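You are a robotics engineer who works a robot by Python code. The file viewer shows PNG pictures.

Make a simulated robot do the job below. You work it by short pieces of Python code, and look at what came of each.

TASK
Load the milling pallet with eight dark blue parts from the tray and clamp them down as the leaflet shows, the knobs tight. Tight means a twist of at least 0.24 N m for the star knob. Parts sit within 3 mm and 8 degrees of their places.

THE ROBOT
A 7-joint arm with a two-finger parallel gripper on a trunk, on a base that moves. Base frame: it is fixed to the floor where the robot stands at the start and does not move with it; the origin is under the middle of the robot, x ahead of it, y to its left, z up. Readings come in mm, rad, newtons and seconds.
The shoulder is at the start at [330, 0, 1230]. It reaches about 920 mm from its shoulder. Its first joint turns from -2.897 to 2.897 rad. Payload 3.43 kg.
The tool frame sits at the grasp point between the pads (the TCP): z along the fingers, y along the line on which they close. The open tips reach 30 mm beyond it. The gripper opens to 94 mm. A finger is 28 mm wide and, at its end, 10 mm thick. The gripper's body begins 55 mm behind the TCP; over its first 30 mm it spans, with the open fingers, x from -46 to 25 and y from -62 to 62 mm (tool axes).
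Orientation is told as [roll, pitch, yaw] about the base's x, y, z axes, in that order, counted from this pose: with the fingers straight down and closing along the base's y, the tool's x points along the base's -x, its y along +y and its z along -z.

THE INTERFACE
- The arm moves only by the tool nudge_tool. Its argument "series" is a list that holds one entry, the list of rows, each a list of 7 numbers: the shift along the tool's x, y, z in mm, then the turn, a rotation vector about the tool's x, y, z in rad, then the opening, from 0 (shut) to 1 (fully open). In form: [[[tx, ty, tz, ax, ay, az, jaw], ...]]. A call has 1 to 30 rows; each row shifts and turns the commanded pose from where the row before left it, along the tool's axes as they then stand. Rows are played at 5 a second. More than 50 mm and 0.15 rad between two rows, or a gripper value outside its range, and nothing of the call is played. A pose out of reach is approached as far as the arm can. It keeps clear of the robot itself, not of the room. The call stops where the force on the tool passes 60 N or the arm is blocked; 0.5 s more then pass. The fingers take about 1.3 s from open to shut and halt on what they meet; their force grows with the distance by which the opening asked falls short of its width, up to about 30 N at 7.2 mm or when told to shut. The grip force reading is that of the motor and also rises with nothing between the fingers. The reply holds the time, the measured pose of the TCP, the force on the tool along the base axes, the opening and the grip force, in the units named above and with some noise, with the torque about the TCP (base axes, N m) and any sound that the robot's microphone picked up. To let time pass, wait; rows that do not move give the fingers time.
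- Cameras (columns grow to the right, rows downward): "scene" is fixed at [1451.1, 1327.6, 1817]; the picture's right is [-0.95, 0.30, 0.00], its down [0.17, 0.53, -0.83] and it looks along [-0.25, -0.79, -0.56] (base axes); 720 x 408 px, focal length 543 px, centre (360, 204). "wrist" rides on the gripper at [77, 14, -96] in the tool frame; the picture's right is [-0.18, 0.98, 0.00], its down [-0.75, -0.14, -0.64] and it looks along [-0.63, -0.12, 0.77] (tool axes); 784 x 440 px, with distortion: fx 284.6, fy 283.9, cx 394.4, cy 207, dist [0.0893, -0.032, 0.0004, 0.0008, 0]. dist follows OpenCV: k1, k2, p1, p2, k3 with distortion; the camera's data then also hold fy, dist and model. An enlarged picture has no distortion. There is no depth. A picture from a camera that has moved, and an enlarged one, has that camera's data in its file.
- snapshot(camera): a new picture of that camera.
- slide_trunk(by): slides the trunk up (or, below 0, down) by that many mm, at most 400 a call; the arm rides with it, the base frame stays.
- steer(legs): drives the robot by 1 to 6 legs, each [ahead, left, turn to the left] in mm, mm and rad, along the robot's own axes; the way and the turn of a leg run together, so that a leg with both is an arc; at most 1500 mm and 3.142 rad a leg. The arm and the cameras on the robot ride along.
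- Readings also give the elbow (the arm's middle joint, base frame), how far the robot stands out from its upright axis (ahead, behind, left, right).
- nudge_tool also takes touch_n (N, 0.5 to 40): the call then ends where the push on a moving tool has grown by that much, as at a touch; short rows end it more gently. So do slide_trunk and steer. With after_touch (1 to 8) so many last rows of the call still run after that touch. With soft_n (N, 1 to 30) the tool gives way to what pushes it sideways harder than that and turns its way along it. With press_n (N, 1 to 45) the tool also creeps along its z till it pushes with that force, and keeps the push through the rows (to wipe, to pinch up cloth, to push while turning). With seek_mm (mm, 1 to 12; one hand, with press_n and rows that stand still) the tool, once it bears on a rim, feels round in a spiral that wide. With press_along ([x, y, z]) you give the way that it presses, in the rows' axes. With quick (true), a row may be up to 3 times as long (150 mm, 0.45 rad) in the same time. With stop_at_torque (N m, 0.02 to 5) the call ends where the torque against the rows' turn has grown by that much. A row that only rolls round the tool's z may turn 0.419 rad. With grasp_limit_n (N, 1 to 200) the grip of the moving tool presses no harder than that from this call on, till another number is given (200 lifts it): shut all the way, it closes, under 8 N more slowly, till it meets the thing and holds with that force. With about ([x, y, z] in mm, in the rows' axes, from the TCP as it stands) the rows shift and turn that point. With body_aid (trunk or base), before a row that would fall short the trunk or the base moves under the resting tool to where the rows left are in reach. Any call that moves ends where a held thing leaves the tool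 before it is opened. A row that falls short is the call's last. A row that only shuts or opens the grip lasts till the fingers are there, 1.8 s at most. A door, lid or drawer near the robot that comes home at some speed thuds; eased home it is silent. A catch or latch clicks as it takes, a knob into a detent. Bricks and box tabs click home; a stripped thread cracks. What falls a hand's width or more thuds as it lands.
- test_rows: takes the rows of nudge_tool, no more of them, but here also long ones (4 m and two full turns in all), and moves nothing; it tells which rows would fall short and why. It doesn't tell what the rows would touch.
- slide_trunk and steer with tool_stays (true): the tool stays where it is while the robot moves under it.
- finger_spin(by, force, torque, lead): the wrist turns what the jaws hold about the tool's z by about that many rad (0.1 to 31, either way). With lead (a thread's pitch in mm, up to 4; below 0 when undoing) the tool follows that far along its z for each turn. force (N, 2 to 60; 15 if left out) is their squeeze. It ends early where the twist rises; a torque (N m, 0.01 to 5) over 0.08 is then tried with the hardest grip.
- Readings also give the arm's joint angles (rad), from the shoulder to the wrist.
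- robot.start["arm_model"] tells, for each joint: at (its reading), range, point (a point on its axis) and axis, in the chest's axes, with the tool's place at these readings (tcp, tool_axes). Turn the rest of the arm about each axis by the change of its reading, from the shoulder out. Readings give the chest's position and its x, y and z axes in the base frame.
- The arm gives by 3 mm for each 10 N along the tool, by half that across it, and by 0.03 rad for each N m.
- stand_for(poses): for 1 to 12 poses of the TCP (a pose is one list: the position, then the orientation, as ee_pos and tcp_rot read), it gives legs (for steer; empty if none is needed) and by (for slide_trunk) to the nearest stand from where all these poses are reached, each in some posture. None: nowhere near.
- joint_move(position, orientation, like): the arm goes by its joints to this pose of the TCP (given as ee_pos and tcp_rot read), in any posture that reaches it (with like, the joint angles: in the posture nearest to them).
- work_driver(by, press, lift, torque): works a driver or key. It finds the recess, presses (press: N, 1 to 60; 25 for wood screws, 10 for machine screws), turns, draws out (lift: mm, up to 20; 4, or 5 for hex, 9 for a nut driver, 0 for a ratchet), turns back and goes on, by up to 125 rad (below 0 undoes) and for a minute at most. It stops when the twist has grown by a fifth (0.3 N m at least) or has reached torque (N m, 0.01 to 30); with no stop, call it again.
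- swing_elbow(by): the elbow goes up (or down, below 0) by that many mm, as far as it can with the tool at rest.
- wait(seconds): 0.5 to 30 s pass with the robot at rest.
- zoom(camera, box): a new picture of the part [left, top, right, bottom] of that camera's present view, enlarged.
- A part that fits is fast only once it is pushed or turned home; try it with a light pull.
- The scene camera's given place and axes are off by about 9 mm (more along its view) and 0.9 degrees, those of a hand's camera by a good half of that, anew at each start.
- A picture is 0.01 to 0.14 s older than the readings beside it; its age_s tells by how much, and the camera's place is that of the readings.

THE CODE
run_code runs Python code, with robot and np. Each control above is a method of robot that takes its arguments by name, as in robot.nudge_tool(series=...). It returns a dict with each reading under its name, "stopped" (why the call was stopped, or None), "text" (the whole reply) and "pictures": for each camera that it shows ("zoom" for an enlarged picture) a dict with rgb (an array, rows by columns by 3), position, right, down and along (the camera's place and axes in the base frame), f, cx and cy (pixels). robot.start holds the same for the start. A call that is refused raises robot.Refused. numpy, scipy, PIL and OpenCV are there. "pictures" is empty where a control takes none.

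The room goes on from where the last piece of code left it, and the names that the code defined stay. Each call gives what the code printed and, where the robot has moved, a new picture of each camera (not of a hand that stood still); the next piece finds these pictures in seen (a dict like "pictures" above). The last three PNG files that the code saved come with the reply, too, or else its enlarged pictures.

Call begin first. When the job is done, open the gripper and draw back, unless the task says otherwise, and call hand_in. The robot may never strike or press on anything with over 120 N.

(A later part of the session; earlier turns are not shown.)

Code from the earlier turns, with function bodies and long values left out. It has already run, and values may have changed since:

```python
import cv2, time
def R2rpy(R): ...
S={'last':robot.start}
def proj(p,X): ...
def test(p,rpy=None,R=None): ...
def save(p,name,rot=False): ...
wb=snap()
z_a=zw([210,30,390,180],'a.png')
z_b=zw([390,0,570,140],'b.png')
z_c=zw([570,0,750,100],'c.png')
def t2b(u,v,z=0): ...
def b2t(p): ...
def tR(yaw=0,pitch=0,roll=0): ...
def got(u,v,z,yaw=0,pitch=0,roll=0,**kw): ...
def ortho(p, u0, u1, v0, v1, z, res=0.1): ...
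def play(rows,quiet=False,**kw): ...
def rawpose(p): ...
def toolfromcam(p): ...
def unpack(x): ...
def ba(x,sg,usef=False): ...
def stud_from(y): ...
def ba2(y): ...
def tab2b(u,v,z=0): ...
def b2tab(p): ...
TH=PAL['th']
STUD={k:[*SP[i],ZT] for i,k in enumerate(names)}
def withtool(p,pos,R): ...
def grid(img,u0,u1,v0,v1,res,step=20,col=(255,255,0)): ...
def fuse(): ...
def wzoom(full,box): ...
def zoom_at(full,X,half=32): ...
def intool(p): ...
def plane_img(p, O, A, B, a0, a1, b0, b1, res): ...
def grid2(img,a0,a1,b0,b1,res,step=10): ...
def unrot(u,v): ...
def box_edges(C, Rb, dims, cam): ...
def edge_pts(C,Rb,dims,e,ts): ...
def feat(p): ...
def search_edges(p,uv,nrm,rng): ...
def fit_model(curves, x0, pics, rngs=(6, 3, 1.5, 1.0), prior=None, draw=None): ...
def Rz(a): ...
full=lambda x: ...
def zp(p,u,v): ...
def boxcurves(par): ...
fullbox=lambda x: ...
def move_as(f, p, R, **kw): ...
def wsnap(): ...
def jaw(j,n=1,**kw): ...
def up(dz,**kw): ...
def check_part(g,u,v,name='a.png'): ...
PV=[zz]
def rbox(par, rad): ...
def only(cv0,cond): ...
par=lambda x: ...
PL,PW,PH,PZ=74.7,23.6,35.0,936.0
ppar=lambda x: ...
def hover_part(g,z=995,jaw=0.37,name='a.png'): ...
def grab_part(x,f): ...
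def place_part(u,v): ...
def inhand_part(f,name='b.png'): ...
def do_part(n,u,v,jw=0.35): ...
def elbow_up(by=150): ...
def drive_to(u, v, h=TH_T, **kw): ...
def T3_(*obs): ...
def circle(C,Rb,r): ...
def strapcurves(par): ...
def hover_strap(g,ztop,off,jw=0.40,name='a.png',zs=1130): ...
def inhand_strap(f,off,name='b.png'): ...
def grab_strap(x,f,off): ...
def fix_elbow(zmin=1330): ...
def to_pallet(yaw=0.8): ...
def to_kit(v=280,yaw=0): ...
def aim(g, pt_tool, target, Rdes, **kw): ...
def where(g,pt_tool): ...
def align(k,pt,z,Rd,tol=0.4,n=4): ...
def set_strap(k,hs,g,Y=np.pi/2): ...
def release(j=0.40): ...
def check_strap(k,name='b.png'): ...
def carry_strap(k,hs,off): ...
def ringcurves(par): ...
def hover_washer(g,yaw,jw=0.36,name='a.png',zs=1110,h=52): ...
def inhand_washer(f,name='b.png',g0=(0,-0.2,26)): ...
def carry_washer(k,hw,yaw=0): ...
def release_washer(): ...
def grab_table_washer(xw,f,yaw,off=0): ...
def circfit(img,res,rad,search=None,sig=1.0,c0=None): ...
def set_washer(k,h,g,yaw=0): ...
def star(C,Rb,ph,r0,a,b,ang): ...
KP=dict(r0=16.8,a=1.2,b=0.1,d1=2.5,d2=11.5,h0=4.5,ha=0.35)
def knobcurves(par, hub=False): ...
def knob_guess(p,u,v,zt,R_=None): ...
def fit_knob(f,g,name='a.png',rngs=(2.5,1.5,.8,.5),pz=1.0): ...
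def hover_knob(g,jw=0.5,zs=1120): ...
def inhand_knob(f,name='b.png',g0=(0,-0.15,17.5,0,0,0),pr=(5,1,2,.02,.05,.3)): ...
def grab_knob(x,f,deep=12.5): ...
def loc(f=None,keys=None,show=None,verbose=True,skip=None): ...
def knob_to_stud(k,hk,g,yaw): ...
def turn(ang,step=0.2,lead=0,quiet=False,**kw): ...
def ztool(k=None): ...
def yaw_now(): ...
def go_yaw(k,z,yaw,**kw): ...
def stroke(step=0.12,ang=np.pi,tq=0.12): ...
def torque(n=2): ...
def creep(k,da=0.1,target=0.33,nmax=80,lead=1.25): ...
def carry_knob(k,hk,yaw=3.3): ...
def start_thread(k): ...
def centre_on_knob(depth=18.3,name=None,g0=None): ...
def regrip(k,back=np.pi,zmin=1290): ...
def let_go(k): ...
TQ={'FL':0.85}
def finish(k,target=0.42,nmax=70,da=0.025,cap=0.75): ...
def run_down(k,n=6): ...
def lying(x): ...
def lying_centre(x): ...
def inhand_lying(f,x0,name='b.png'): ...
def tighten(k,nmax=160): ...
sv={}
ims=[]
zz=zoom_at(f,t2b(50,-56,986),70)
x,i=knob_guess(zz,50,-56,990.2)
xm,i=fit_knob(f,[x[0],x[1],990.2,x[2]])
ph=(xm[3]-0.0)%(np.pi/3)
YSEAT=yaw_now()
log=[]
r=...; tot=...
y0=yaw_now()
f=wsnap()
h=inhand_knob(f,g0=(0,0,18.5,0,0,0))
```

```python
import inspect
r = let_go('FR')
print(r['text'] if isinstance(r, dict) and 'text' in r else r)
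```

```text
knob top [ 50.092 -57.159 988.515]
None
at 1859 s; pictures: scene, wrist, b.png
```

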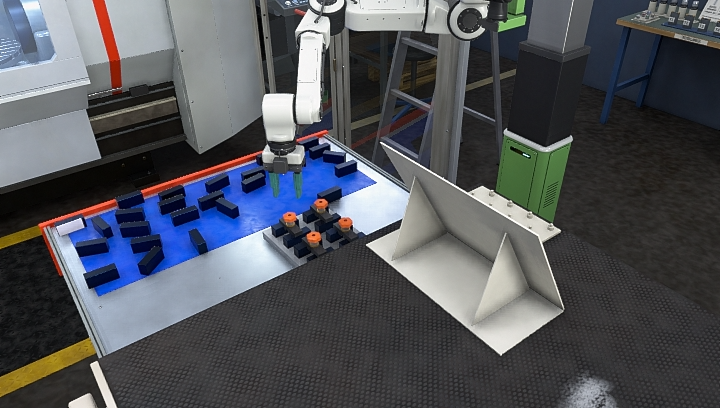

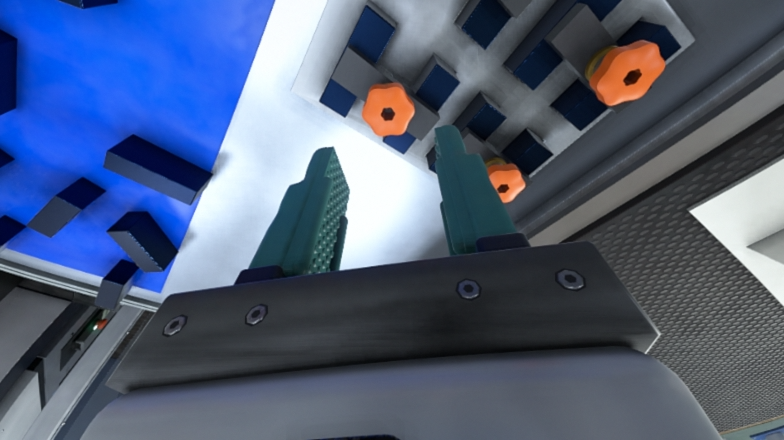

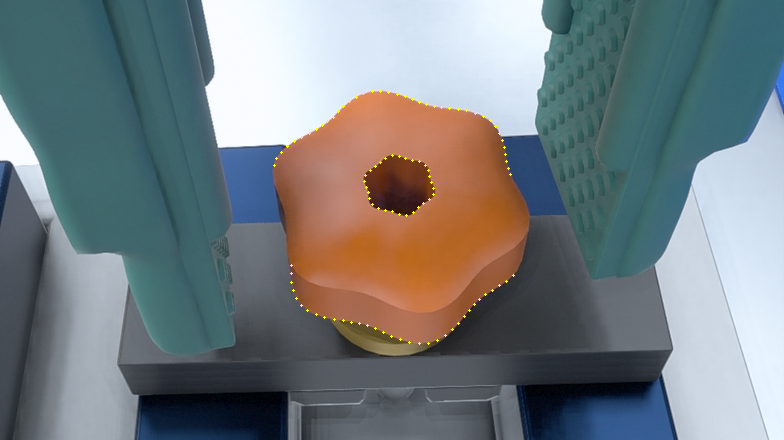

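```python
print(yaw_now())
r = got(-40,-10,1100,0,0,jaw=1.0,hold=2)
f = wsnap()
z = wzoom(f,(240,0,600,230))
save(z,'final_top.png')
```

```text
0.7837526381131963
t 1861.3 pos [1182.3, 151.5, 1102.2] rot [0.005, -0.002, 0.353] F [-0.6, -0.2, -0.3] T [0.02, 0.0, 0.05] w 93.8 gf 0.2 stop None
    mean force: [-0.02, -0.07, 0.12] | joints allow a turn about the tool's z of: [1.745, -4.189]
at 1861 s; pictures: scene, wrist, final_top.png
```

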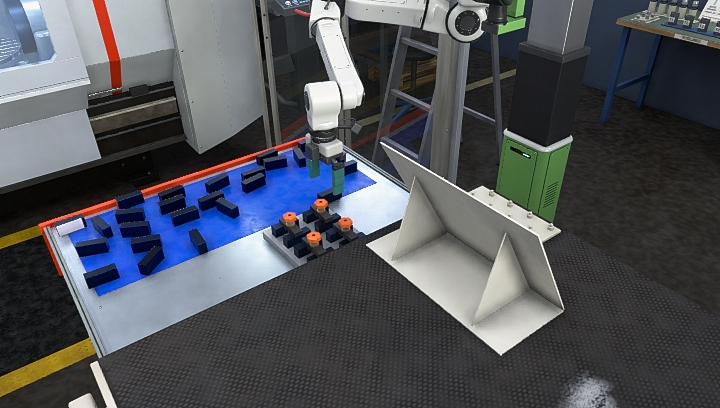

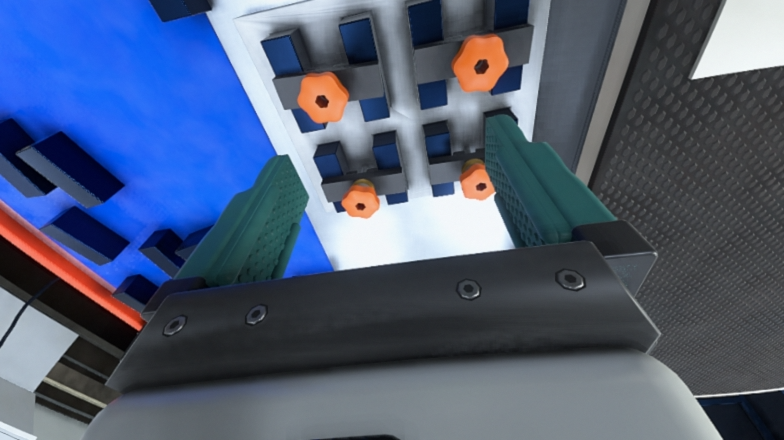

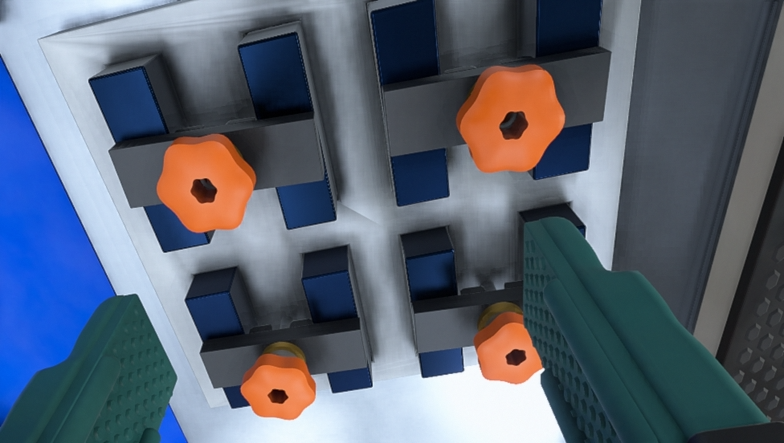

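```python
r = got(10,-10,1110,0,0,jaw=1.0,hold=2)
f = wsnap()
z = wzoom(f,(220,0,600,214))
o1 = grid(ortho(z,-110,110,-120,120,948.5,res=0.25),-110,110,-120,120,0.25)
save(o1,'a.png')
o2 = grid(ortho(z,-110,110,-120,120,960.7,res=0.25),-110,110,-120,120,0.25)
save(o2,'b.png')
print(PV, PL, PW, PH, PZ)
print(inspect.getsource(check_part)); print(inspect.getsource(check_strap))
```

```text
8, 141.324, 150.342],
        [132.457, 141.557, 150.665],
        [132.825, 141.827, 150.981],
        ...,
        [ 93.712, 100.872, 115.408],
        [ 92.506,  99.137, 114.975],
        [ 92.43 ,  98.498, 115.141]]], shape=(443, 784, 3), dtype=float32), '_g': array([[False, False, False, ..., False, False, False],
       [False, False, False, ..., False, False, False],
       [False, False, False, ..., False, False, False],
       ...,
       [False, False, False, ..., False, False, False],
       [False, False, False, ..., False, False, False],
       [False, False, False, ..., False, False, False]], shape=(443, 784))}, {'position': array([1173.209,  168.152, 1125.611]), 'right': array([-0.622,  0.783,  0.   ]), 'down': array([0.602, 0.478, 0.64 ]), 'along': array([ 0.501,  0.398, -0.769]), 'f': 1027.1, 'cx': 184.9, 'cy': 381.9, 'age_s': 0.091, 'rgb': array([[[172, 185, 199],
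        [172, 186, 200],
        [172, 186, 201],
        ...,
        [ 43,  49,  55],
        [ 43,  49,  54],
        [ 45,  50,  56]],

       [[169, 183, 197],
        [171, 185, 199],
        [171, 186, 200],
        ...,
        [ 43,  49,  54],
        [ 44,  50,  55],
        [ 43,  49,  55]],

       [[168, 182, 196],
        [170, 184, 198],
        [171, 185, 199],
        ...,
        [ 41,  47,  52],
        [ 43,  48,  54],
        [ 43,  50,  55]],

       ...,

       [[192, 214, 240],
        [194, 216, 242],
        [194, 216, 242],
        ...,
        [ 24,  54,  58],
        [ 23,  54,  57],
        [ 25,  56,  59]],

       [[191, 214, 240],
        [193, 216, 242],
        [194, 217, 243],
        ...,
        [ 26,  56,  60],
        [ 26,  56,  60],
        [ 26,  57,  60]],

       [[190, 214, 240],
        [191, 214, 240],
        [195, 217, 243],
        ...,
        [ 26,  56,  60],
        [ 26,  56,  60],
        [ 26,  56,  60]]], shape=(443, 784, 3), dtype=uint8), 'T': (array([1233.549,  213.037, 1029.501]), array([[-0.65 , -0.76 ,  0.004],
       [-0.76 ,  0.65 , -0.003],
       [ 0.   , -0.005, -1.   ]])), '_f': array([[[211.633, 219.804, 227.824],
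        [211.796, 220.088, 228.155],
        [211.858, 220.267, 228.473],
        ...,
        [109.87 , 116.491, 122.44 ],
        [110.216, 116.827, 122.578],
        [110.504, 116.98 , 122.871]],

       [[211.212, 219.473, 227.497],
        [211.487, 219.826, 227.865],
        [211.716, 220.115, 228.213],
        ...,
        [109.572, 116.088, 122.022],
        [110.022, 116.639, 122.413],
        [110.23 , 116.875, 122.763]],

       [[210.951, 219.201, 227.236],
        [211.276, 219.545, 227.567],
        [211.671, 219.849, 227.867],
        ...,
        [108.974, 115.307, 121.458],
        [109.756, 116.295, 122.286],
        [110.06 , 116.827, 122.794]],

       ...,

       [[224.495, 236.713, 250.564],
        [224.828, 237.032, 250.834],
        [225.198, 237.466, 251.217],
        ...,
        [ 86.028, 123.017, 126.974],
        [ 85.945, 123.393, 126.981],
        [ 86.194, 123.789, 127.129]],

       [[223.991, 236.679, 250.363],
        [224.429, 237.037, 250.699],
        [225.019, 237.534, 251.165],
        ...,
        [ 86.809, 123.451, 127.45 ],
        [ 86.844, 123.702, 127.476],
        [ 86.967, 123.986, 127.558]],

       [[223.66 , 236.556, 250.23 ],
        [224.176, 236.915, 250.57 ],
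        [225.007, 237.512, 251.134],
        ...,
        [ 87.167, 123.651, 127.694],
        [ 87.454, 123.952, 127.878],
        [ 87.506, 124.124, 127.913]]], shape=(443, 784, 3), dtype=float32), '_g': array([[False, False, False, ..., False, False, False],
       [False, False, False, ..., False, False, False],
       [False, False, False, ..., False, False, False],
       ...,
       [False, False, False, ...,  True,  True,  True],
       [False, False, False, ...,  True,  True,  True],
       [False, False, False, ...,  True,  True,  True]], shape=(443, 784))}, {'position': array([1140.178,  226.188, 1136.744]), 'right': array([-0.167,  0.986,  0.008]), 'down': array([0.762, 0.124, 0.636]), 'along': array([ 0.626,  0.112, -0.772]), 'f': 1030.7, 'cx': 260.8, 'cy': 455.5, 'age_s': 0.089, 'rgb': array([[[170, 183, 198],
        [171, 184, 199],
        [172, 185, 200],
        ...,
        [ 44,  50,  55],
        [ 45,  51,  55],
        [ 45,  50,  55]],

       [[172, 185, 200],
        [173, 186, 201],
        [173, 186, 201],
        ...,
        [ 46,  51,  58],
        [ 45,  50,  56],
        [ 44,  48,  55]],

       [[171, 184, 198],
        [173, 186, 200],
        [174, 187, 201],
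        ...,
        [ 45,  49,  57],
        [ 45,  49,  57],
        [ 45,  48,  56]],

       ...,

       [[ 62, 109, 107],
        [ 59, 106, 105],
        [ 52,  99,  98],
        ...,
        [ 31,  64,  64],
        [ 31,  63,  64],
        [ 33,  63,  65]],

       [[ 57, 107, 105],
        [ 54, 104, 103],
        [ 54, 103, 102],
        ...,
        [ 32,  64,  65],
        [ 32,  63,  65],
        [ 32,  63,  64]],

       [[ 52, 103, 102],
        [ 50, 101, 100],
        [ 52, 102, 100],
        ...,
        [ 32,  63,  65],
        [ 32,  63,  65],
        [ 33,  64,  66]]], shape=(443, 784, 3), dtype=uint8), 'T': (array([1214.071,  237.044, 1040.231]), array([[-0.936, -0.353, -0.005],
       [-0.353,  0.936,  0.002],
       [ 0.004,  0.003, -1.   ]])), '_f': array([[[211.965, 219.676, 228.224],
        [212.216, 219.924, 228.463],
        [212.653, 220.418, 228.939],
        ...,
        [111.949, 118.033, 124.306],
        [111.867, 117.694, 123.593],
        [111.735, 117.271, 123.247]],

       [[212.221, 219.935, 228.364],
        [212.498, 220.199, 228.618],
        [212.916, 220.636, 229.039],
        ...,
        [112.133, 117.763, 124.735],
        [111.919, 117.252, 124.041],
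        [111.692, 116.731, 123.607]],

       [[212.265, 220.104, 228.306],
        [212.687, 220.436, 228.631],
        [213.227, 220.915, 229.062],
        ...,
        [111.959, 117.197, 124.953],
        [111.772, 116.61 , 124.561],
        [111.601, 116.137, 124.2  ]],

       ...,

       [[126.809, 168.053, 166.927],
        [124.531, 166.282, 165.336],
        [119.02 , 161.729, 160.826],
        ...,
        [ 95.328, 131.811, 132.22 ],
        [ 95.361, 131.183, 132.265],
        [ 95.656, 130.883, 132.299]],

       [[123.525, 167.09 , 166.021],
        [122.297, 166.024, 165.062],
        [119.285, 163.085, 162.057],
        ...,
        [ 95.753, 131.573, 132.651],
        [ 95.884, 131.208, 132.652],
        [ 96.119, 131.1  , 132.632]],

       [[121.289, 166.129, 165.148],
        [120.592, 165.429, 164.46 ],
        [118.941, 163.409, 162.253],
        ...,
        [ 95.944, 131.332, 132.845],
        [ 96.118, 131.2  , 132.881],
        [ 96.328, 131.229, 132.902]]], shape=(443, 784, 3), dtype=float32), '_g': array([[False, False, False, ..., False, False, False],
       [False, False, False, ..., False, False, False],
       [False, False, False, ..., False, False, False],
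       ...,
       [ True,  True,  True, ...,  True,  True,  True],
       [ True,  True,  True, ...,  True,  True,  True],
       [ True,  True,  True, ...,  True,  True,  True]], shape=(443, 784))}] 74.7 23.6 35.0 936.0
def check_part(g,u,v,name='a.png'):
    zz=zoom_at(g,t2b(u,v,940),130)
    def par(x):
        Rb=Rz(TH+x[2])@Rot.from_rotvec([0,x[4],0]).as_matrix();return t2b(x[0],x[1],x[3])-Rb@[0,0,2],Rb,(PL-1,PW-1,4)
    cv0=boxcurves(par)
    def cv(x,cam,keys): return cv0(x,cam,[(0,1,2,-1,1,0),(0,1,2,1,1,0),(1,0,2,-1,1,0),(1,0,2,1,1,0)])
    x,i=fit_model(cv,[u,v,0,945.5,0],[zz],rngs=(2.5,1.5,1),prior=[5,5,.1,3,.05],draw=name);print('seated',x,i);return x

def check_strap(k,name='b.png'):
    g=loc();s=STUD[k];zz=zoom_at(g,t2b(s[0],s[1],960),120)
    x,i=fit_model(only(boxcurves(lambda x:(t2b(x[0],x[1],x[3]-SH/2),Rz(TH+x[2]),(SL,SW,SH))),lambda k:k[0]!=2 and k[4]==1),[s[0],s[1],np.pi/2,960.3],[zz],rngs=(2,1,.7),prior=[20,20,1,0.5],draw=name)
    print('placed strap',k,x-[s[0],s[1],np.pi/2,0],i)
at 1862 s; pictures: scene, wrist, a.png, b.png
```

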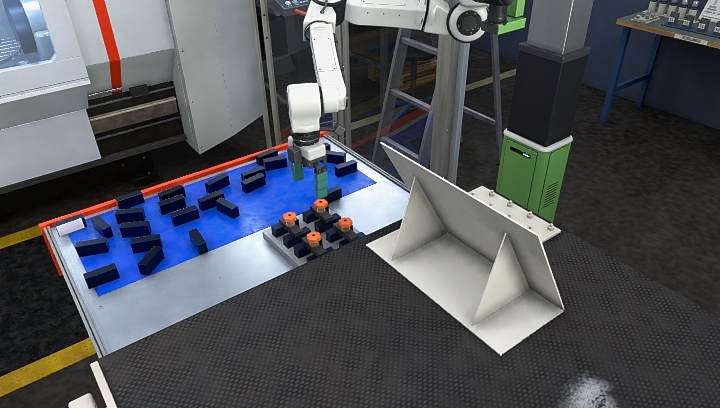

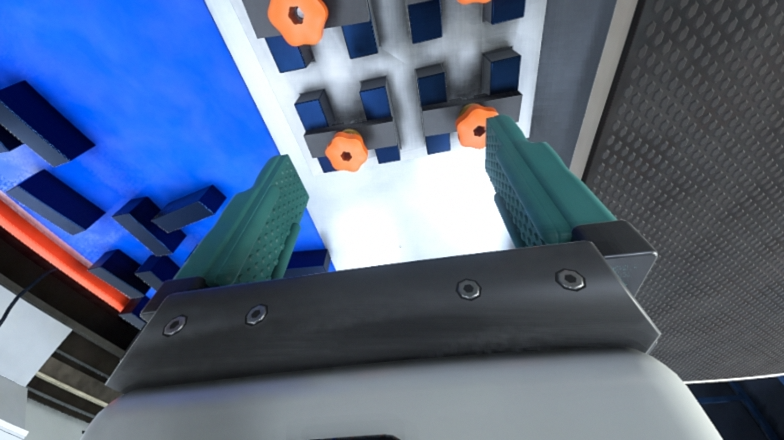

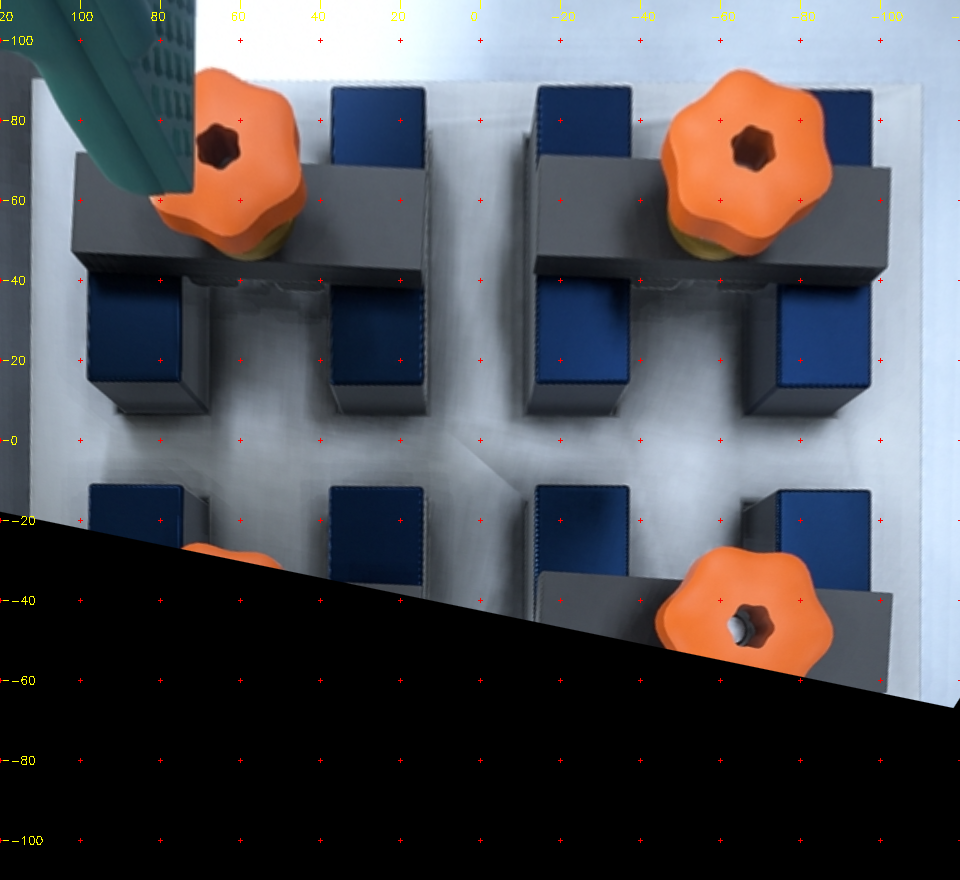

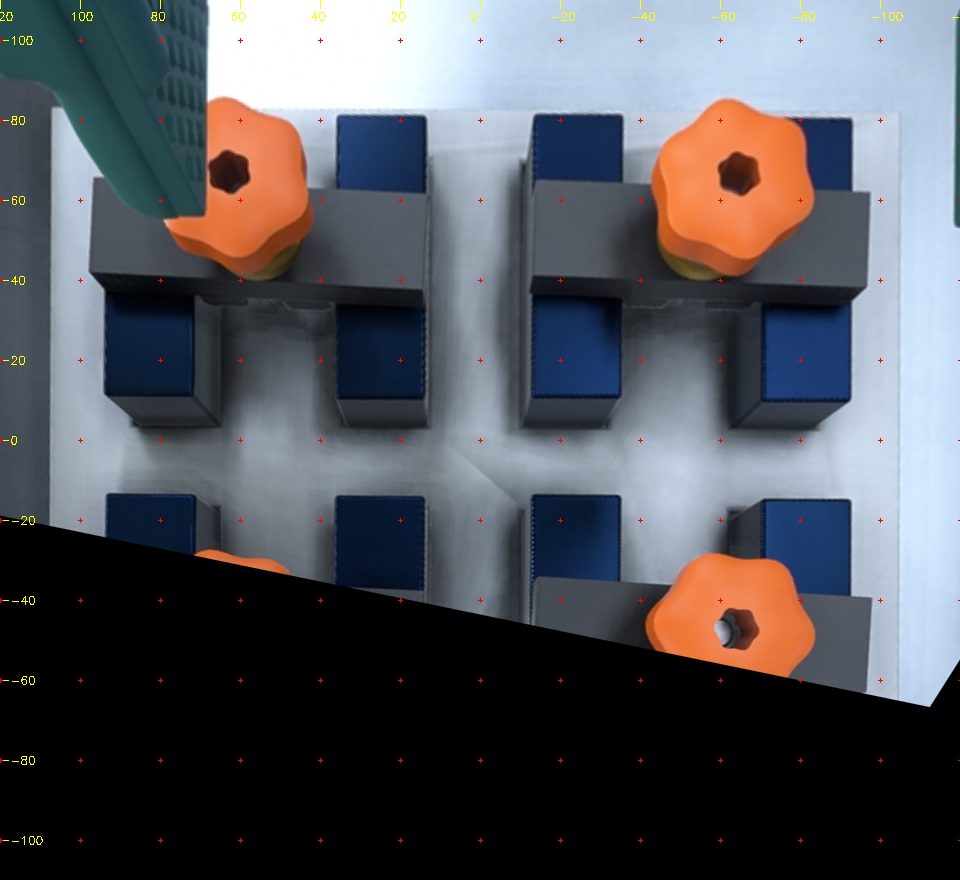

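View /z1.png

```text
The path /z1.png does not exist. Please provide a valid path.
```

```python
import os; print(os.getcwd())
r = got(-70,-10,1110,0,0,jaw=1.0,hold=2)
f = wsnap()
z = wzoom(f,(240,20,580,212))
o1 = grid(ortho(z,-110,110,-120,120,948.5,res=0.25),-110,110,-120,120,0.25)
save(o1,'a.png')
s0 = robot.start['pictures']['scene']['rgb']; s1 = robot.snapshot(camera='scene')['pictures']['scene']['rgb']
both = np.vstack([s0,s1]); save(cv2.resize(both,None,fx=1.5,fy=1.5,interpolation=cv2.INTER_CUBIC),'b.png')
for nm_ in ['z_a','z_b','z_c','za','zb','zc','wa','wb','wc','z1','z2','z3']:
    v_=globals().get(nm_)
    print(nm_, type(v_), (v_['position'],v_['along'],v_['f']) if isinstance(v_,dict) and 'position' in v_ else None)
```

```text
/workdir/runs/start0
t 1863.5 pos [1154.0, 140.8, 1111.0] rot [0.005, -0.003, 0.353] F [-0.5, 0.3, 0.0] T [0.03, 0.04, -0.02] w 93.8 gf 0.2 stop None
    mean force: [-0.25, -0.03, 0.43] | joints allow a turn about the tool's z of: [1.745, -4.189]
z_a <class 'dict'> (array([ 573.6,  382.6, 1385.8]), array([ 0.747,  0.128, -0.653]), 862.9)
z_b <class 'dict'> (array([ 573.6,  382.6, 1385.8]), array([ 0.747,  0.128, -0.653]), 933.2)
z_c <class 'dict'> (array([ 573.6,  382.6, 1385.8]), array([ 0.747,  0.128, -0.653]), 1311.0)
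za <class 'dict'> (array([1170.092, -104.934, 1340.161]), array([ 0.474,  0.057, -0.879]), 615.7)
zb <class 'dict'> (array([1125.24 , -132.538, 1182.717]), array([ 0.557,  0.087, -0.826]), 652.1)
zc <class 'dict'> (array([1165.383,  -32.641, 1175.893]), array([ 0.332, -0.549, -0.767]), 652.1)
wa <class 'dict'> (array([ 446.6,  340. , 1349.8]), array([ 0.938,  0.321, -0.13 ]), 284.6)
wb <class 'dict'> (array([ 442.6,  358.8, 1364. ]), array([ 0.95 ,  0.175, -0.258]), 284.6)
wc <class 'dict'> (array([ 573.6,  382.6, 1385.8]), array([ 0.747,  0.128, -0.653]), 284.6)
z1 <class 'dict'> (array([1117.557,  131.793, 1151.357]), array([ 0.436,  0.037, -0.899]), 1026.8)
z2 <class 'dict'> (array([1148.13 ,   73.504, 1062.272]), array([ 0.624,  0.113, -0.773]), 1756.7)
z3 <class 'dict'> (array([1451.1, 1327.6, 1817. ]), array([-0.25 , -0.792, -0.557]), 1054.1)
at 1863 s; pictures: scene, wrist, a.png, b.png
```

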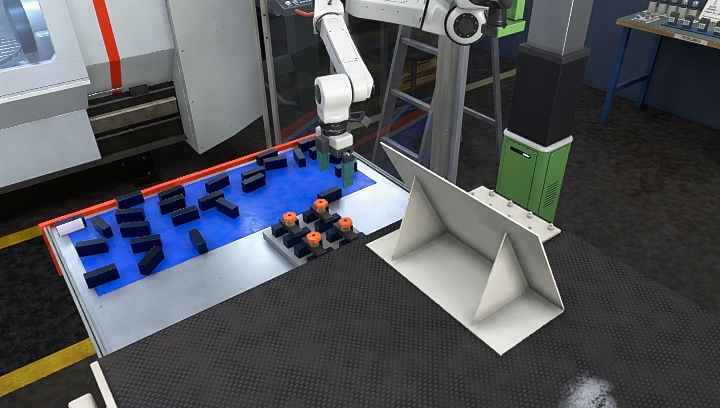

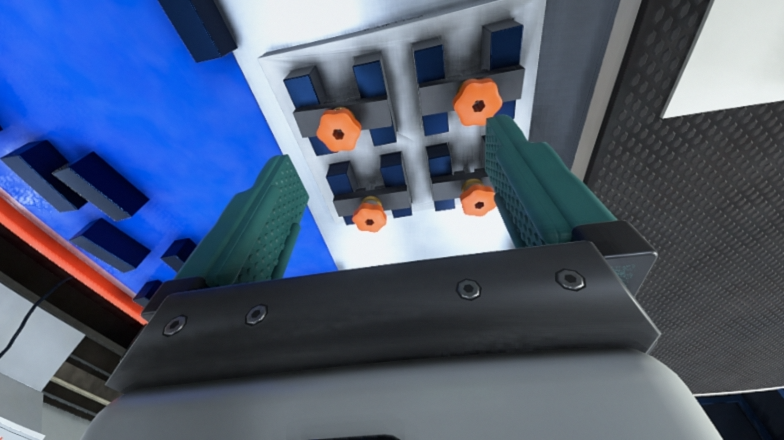

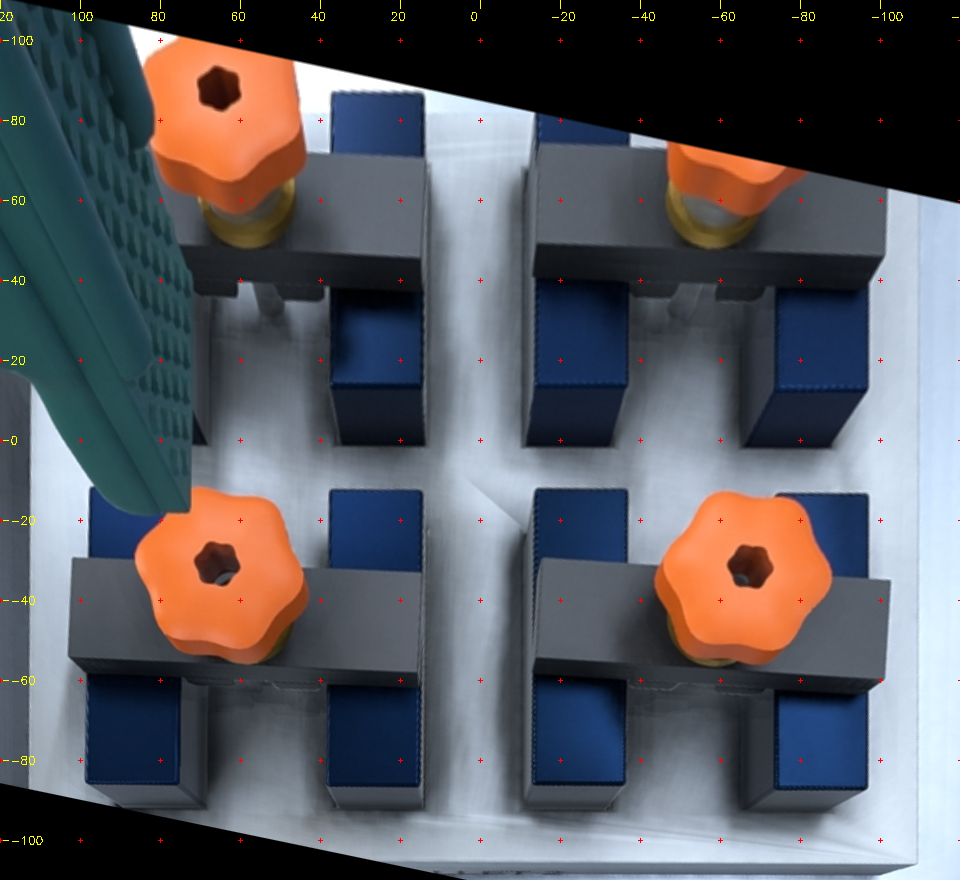

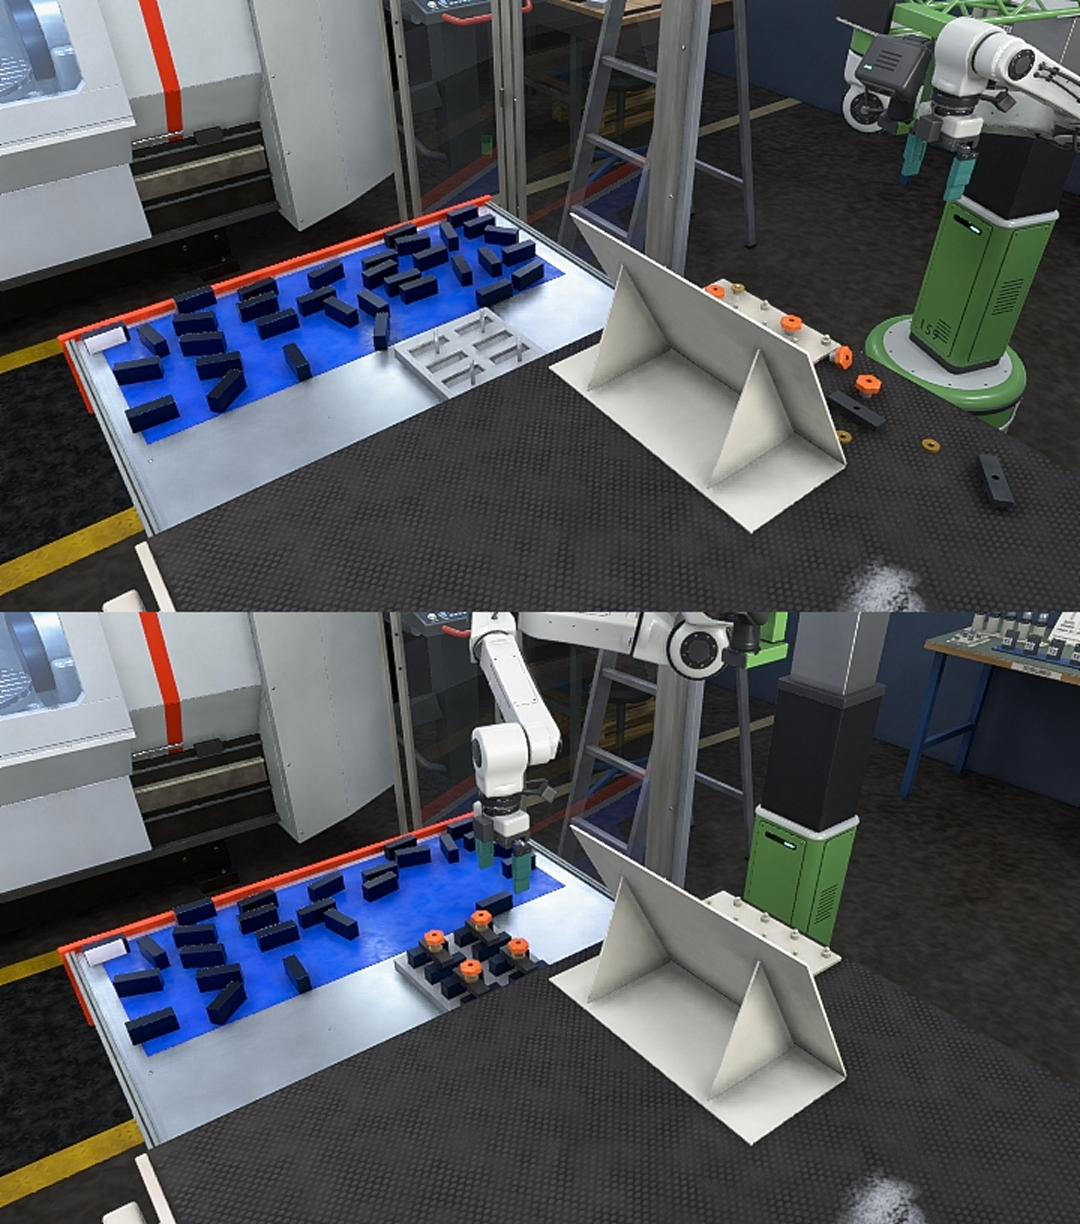

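```python
save(z_a,'a.png',rot=True); save(z_b,'b.png',rot=True); save(z_c,'c.png',rot=True)
```

```text
at 1863 s; pictures: a.png, b.png, c.png
```

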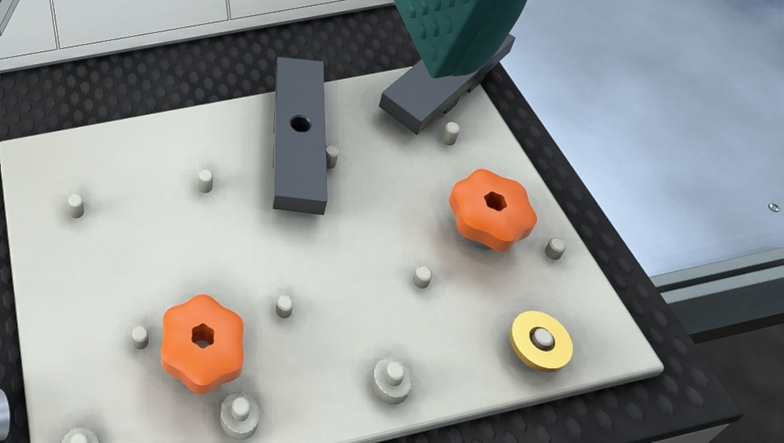

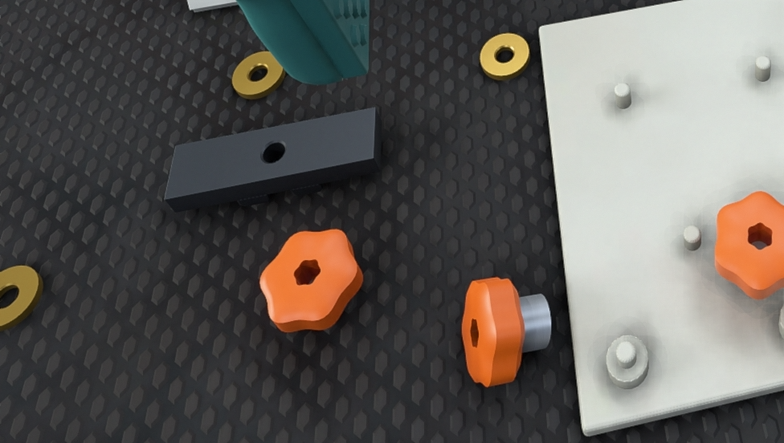

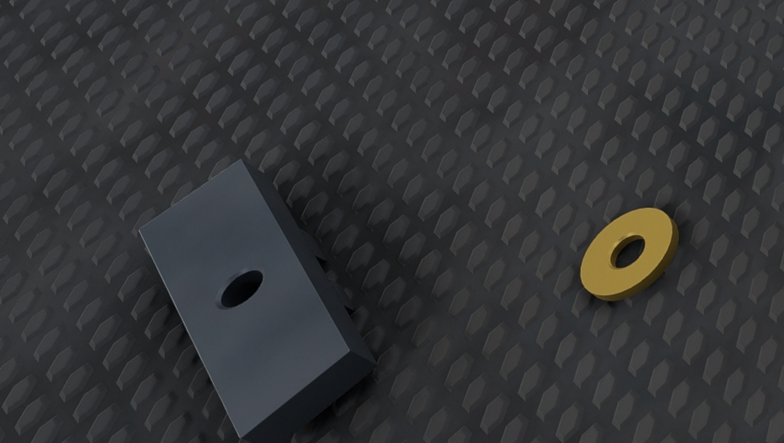

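```python
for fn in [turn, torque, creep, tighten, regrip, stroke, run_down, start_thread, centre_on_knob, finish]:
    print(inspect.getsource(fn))
print(TQ); print(YSEAT)
print(np.round(np.array(log),3) if isinstance(log,(list,np.ndarray)) else log)
save(wb,'a.png',rot=True)
```

```text
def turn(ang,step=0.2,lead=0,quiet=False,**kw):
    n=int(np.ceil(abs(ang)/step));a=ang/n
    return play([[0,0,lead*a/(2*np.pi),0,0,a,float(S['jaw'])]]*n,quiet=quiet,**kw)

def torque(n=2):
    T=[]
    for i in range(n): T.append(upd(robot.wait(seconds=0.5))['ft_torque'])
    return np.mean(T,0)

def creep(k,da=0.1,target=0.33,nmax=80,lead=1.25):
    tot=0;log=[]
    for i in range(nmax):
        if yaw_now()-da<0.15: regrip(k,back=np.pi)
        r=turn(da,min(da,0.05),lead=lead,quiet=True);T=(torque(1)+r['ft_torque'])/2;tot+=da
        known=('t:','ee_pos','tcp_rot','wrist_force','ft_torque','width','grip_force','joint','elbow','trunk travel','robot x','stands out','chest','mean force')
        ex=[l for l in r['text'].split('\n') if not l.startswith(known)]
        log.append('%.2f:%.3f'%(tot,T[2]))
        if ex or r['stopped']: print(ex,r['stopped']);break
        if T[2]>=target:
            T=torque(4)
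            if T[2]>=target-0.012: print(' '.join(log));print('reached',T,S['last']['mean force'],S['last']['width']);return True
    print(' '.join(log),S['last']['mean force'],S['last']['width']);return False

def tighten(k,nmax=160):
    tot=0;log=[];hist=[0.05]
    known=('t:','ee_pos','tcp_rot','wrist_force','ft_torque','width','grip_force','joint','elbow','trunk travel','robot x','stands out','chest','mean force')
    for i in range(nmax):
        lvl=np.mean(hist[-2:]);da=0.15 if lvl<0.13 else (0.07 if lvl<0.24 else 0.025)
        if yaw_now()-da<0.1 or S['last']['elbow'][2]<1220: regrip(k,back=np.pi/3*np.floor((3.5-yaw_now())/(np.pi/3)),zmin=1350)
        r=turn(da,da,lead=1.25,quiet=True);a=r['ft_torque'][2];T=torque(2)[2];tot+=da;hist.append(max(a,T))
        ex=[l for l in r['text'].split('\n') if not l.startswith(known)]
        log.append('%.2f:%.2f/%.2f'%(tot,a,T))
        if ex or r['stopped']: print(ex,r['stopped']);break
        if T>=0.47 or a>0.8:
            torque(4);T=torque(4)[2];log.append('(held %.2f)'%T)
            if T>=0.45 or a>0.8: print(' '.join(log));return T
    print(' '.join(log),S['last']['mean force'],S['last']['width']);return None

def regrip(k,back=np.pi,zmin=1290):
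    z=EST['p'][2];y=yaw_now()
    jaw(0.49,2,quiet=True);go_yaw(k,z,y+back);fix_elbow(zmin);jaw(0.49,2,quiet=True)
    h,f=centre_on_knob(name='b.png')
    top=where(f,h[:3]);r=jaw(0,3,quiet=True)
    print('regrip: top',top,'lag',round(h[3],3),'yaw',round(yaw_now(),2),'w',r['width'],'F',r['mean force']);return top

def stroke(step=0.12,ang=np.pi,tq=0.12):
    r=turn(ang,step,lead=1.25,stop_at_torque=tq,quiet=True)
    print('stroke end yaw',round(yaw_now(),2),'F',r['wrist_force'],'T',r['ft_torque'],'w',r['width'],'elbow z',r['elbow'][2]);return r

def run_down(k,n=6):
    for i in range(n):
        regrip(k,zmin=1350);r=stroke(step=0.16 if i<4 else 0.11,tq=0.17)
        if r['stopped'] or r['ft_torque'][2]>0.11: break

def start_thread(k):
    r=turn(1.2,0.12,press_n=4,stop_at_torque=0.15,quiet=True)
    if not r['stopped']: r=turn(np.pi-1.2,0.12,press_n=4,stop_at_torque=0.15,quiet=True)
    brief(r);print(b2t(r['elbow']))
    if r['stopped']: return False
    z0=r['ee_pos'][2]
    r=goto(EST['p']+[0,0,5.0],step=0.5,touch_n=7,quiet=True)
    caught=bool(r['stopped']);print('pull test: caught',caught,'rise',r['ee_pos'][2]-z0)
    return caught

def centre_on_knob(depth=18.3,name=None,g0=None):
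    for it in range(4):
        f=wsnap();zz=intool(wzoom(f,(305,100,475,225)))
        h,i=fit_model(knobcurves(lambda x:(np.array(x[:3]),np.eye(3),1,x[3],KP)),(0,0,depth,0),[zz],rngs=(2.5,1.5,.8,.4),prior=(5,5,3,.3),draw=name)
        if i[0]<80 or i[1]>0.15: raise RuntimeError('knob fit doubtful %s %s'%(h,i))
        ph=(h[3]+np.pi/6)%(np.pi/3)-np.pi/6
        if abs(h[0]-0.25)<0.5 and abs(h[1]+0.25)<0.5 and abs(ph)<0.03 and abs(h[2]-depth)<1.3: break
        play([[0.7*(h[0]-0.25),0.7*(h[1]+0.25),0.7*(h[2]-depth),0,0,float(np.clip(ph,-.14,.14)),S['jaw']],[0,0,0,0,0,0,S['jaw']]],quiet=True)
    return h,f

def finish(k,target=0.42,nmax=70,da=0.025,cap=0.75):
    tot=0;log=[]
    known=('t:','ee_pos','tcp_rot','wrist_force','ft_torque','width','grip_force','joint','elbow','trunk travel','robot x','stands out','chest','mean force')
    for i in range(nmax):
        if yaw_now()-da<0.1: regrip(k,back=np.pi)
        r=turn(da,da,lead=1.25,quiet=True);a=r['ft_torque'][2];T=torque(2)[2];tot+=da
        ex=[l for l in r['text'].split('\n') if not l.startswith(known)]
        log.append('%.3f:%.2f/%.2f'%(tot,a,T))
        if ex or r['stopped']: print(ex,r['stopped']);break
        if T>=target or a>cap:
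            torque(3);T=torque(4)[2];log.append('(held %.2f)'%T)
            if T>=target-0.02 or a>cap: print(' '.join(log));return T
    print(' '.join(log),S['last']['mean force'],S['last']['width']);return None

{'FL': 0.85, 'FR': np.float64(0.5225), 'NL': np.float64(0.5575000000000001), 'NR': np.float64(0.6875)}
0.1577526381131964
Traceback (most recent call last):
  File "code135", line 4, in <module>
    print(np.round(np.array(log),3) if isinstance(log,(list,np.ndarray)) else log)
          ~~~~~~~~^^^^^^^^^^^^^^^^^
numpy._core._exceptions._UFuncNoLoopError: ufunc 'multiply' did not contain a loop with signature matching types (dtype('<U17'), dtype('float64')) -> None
at 1863 s; pictures: none, as the robot has not moved
```

```python
print(' '.join(log))
save(wb,'a.png',rot=True)
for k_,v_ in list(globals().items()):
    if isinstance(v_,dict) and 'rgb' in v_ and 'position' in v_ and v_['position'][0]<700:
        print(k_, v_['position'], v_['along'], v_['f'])
```

```text
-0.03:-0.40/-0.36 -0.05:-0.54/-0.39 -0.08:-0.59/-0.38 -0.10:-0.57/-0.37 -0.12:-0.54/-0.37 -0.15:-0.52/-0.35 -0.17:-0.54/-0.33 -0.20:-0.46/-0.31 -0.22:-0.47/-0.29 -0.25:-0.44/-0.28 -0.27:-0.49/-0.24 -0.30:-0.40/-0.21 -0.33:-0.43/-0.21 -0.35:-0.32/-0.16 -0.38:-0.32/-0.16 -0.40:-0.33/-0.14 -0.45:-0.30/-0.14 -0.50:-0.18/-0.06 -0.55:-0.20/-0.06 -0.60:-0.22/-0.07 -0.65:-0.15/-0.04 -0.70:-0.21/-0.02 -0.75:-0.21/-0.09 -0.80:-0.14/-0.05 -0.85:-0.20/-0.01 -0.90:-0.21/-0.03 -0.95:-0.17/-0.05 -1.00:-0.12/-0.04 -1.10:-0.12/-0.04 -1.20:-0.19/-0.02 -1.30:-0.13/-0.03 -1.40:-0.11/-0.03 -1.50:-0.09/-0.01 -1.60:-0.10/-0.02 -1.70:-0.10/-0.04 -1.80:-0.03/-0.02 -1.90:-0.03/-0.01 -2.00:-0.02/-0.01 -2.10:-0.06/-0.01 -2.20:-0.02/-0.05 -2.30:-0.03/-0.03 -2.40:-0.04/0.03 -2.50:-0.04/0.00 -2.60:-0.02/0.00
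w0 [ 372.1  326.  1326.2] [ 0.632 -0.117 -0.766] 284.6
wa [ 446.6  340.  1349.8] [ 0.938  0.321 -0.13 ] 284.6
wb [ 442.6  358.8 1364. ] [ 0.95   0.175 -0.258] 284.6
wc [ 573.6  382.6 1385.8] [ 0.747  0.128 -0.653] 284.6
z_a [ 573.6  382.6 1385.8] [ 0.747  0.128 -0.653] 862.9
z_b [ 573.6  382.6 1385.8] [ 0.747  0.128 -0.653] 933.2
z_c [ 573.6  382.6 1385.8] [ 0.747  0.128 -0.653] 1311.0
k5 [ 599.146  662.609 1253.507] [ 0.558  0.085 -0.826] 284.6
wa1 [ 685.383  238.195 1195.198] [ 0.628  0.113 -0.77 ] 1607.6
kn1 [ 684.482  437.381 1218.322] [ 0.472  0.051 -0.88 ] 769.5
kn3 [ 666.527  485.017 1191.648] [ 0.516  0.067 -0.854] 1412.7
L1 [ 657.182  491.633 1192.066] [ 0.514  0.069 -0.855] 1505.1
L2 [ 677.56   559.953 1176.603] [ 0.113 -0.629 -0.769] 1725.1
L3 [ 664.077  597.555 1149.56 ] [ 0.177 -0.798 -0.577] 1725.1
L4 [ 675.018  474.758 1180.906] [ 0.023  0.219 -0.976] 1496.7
at 1863 s; pictures: a.png
```

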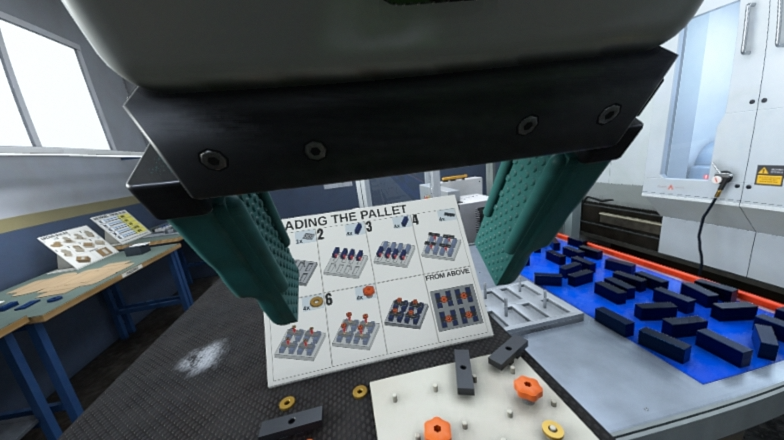

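```python
def over_knob(k,ymin=0.7):
    s=STUD[k]
    got(s[0],s[1],1090,ymin,jaw=0.55,quiet=True,hold=2)
    f=wsnap();zz=zoom_at(f,t2b(s[0],s[1],986),75)
    x,i=knob_guess(zz,s[0],s[1],990);print('guess',x,i)
    yaw=ymin+(x[2]-ymin)%(np.pi/3)
    got(x[0],x[1],1040,yaw,quiet=True,hold=2,step=12)
    f=wsnap();x2,i=fit_knob(f,[x[0],x[1],990,yaw]);print('knob',x2,i,'yaw',yaw)
    return x2
xk=over_knob('FR')
print(S['last']['elbow'],S['last']['joint angles'], (xk[3]-0.1578)%(np.pi/3))
```

```text
guess [ 50.091 -56.195   0.158] (104, 0.03)
knob [ 49.578 -57.047 990.254   1.203] (104, 0.02) yaw 1.2050272836923375
[1092.8, -114.0, 1383.2] [0.689, 1.553, -1.995, 1.606, 1.538, -1.145, -0.309] 1.0447955130343256
at 1867 s; pictures: scene, wrist, a.png
```

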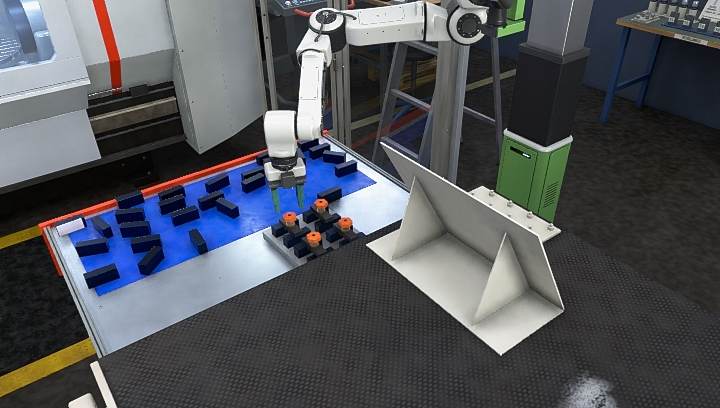

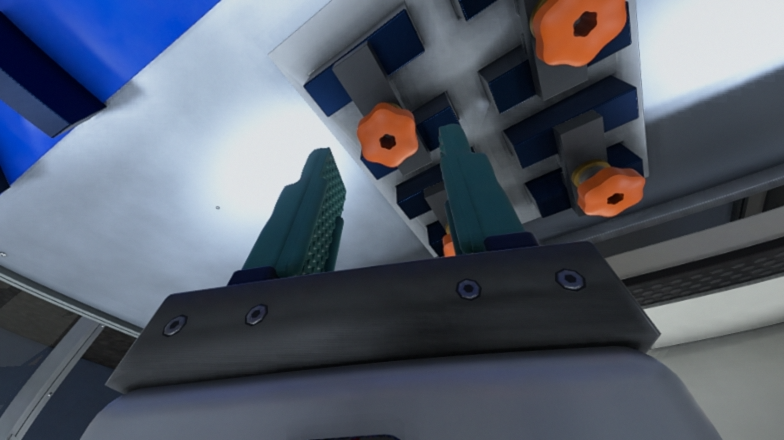

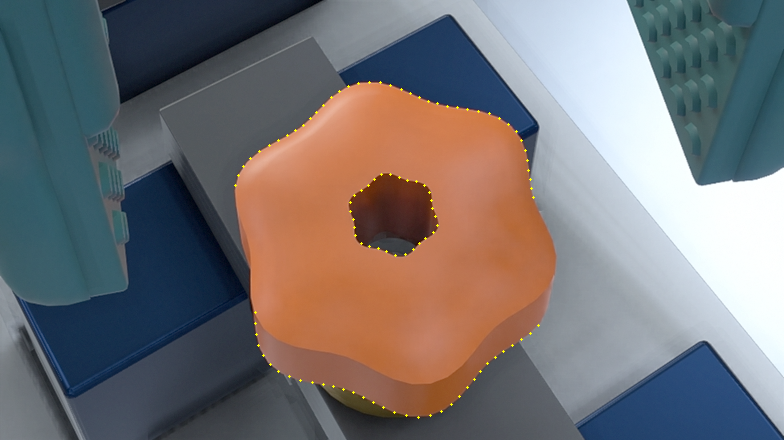

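```python
def down_on_knob(xk):
    y=yaw_now()
    got(xk[0],xk[1],1022,y,quiet=True,step=8,jaw=0.52)
    r=got(xk[0],xk[1],1008.7,y,quiet=True,step=3,touch_n=4)
    if r['stopped']: raise RuntimeError('touched')
    jaw(0.49,2,quiet=True)
    h,f=centre_on_knob(name='b.png');print('in hand',h,'top',where(f,h[:3]))
    r=jaw(0,4,quiet=True);print('w',r['width'],'F',r['mean force'],'T',torque(2))
def kang():
    f=wsnap();zz=intool(wzoom(f,(305,100,475,225)))
    h,i=fit_model(knobcurves(lambda x:(np.array(x[:3]),np.eye(3),1,x[3],KP)),(0,0,18.3,0),[zz],rngs=(2.5,1.5,.8,.4),prior=(5,5,3,.3),draw='b.png')
    yt=R2rpy(f['T'][1])[2]-TH
    return yt,h[3],yt-h[3],i
KNOWN=('t:','ee_pos','tcp_rot','wrist_force','ft_torque','width','grip_force','joint','elbow','trunk travel','robot x','stands out','chest','mean force')
def probe(target=0.78,da=0.015,nmax=25,cap=0.84):
    a0=kang();print('start tool %.3f inhand %.3f knob %.3f'%a0[:3],a0[3]);tot=0
    for i in range(nmax):
        r=turn(da,abs(da),quiet=True);a=r['ft_torque'][2];T=torque(3)[2];tot+=da;k_=kang()
        ex=[l for l in r['text'].split('\n') if not l.startswith(KNOWN)]
        print('%.3f: T %.2f/%.2f tool %.3f inhand %.3f knob %.3f w %.1f'%(tot,a,T,a0[0]-k_[0],k_[1]-a0[1],a0[2]-k_[2],S['last']['width']),k_[3],ex)
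        if ex or r['stopped'] or T>=target or a>=cap: break
    return a0
down_on_knob(xk)
a0=probe(target=0.6)
```

```text
in hand [-0.006 -0.515 19.565 -0.007] top [ 49.96  -55.931 991.174]
w 30.6 F [1.19, 0.01, 0.8] T [ 0.02 -0.05  0.05]
start tool 1.198 inhand -0.010 knob 1.209 (93, 0.03)
0.015: T 0.50/0.47 tool 0.001 inhand 0.001 knob 0.002 w 30.6 (91, 0.03) []
0.030: T 0.73/0.73 tool 0.005 inhand -0.001 knob 0.004 w 30.6 (93, 0.03) []
at 1877 s; pictures: scene, wrist, b.png
```

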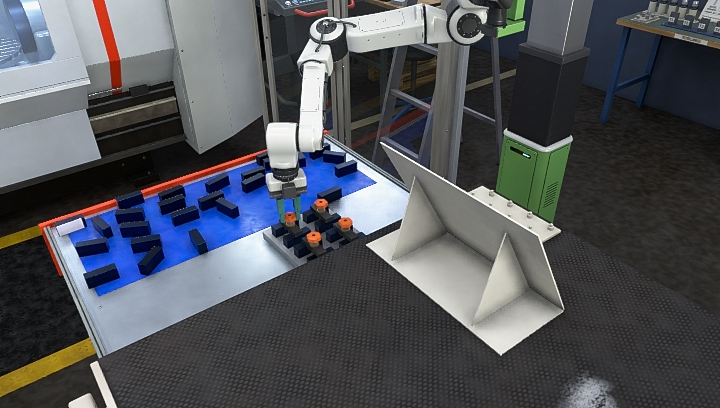

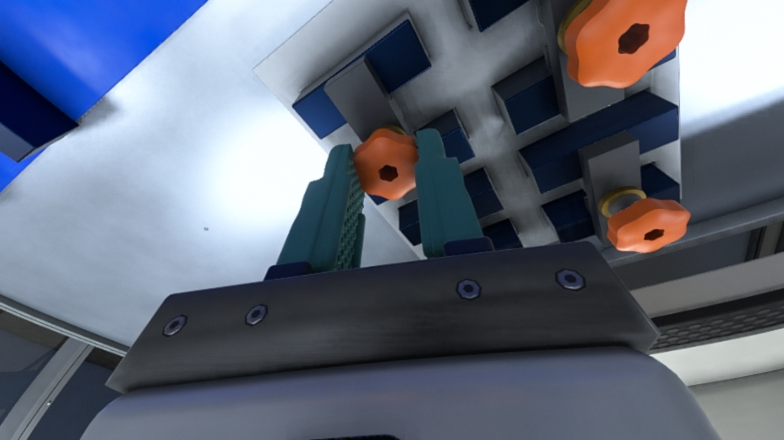

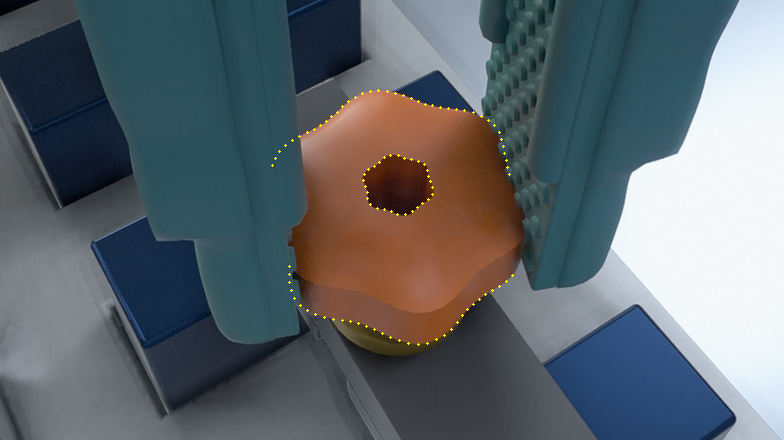

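```python
for i in range(3):
    T=torque(7);k_=kang();print('T',T,'knob adv %.3f'%(a0[2]-k_[2]))
r=turn(0.004,0.004,quiet=True);print(r['ft_torque'],[l for l in r['text'].split('\n') if not l.startswith(KNOWN)])
for i in range(2):
    T=torque(6);k_=kang();print('T',T,'knob adv %.3f'%(a0[2]-k_[2]))
```

```text
T [-0.004 -0.05   0.673] knob adv 0.003
T [ 0.004 -0.056  0.6  ] knob adv 0.003
T [-0.004 -0.064  0.573] knob adv 0.004
[-0.07, -0.23, 0.73] []
T [-0.135 -0.27   0.757] knob adv 0.005
T [-0.145 -0.292  0.708] knob adv 0.005
at 1894 s; pictures: scene, wrist, b.png
```

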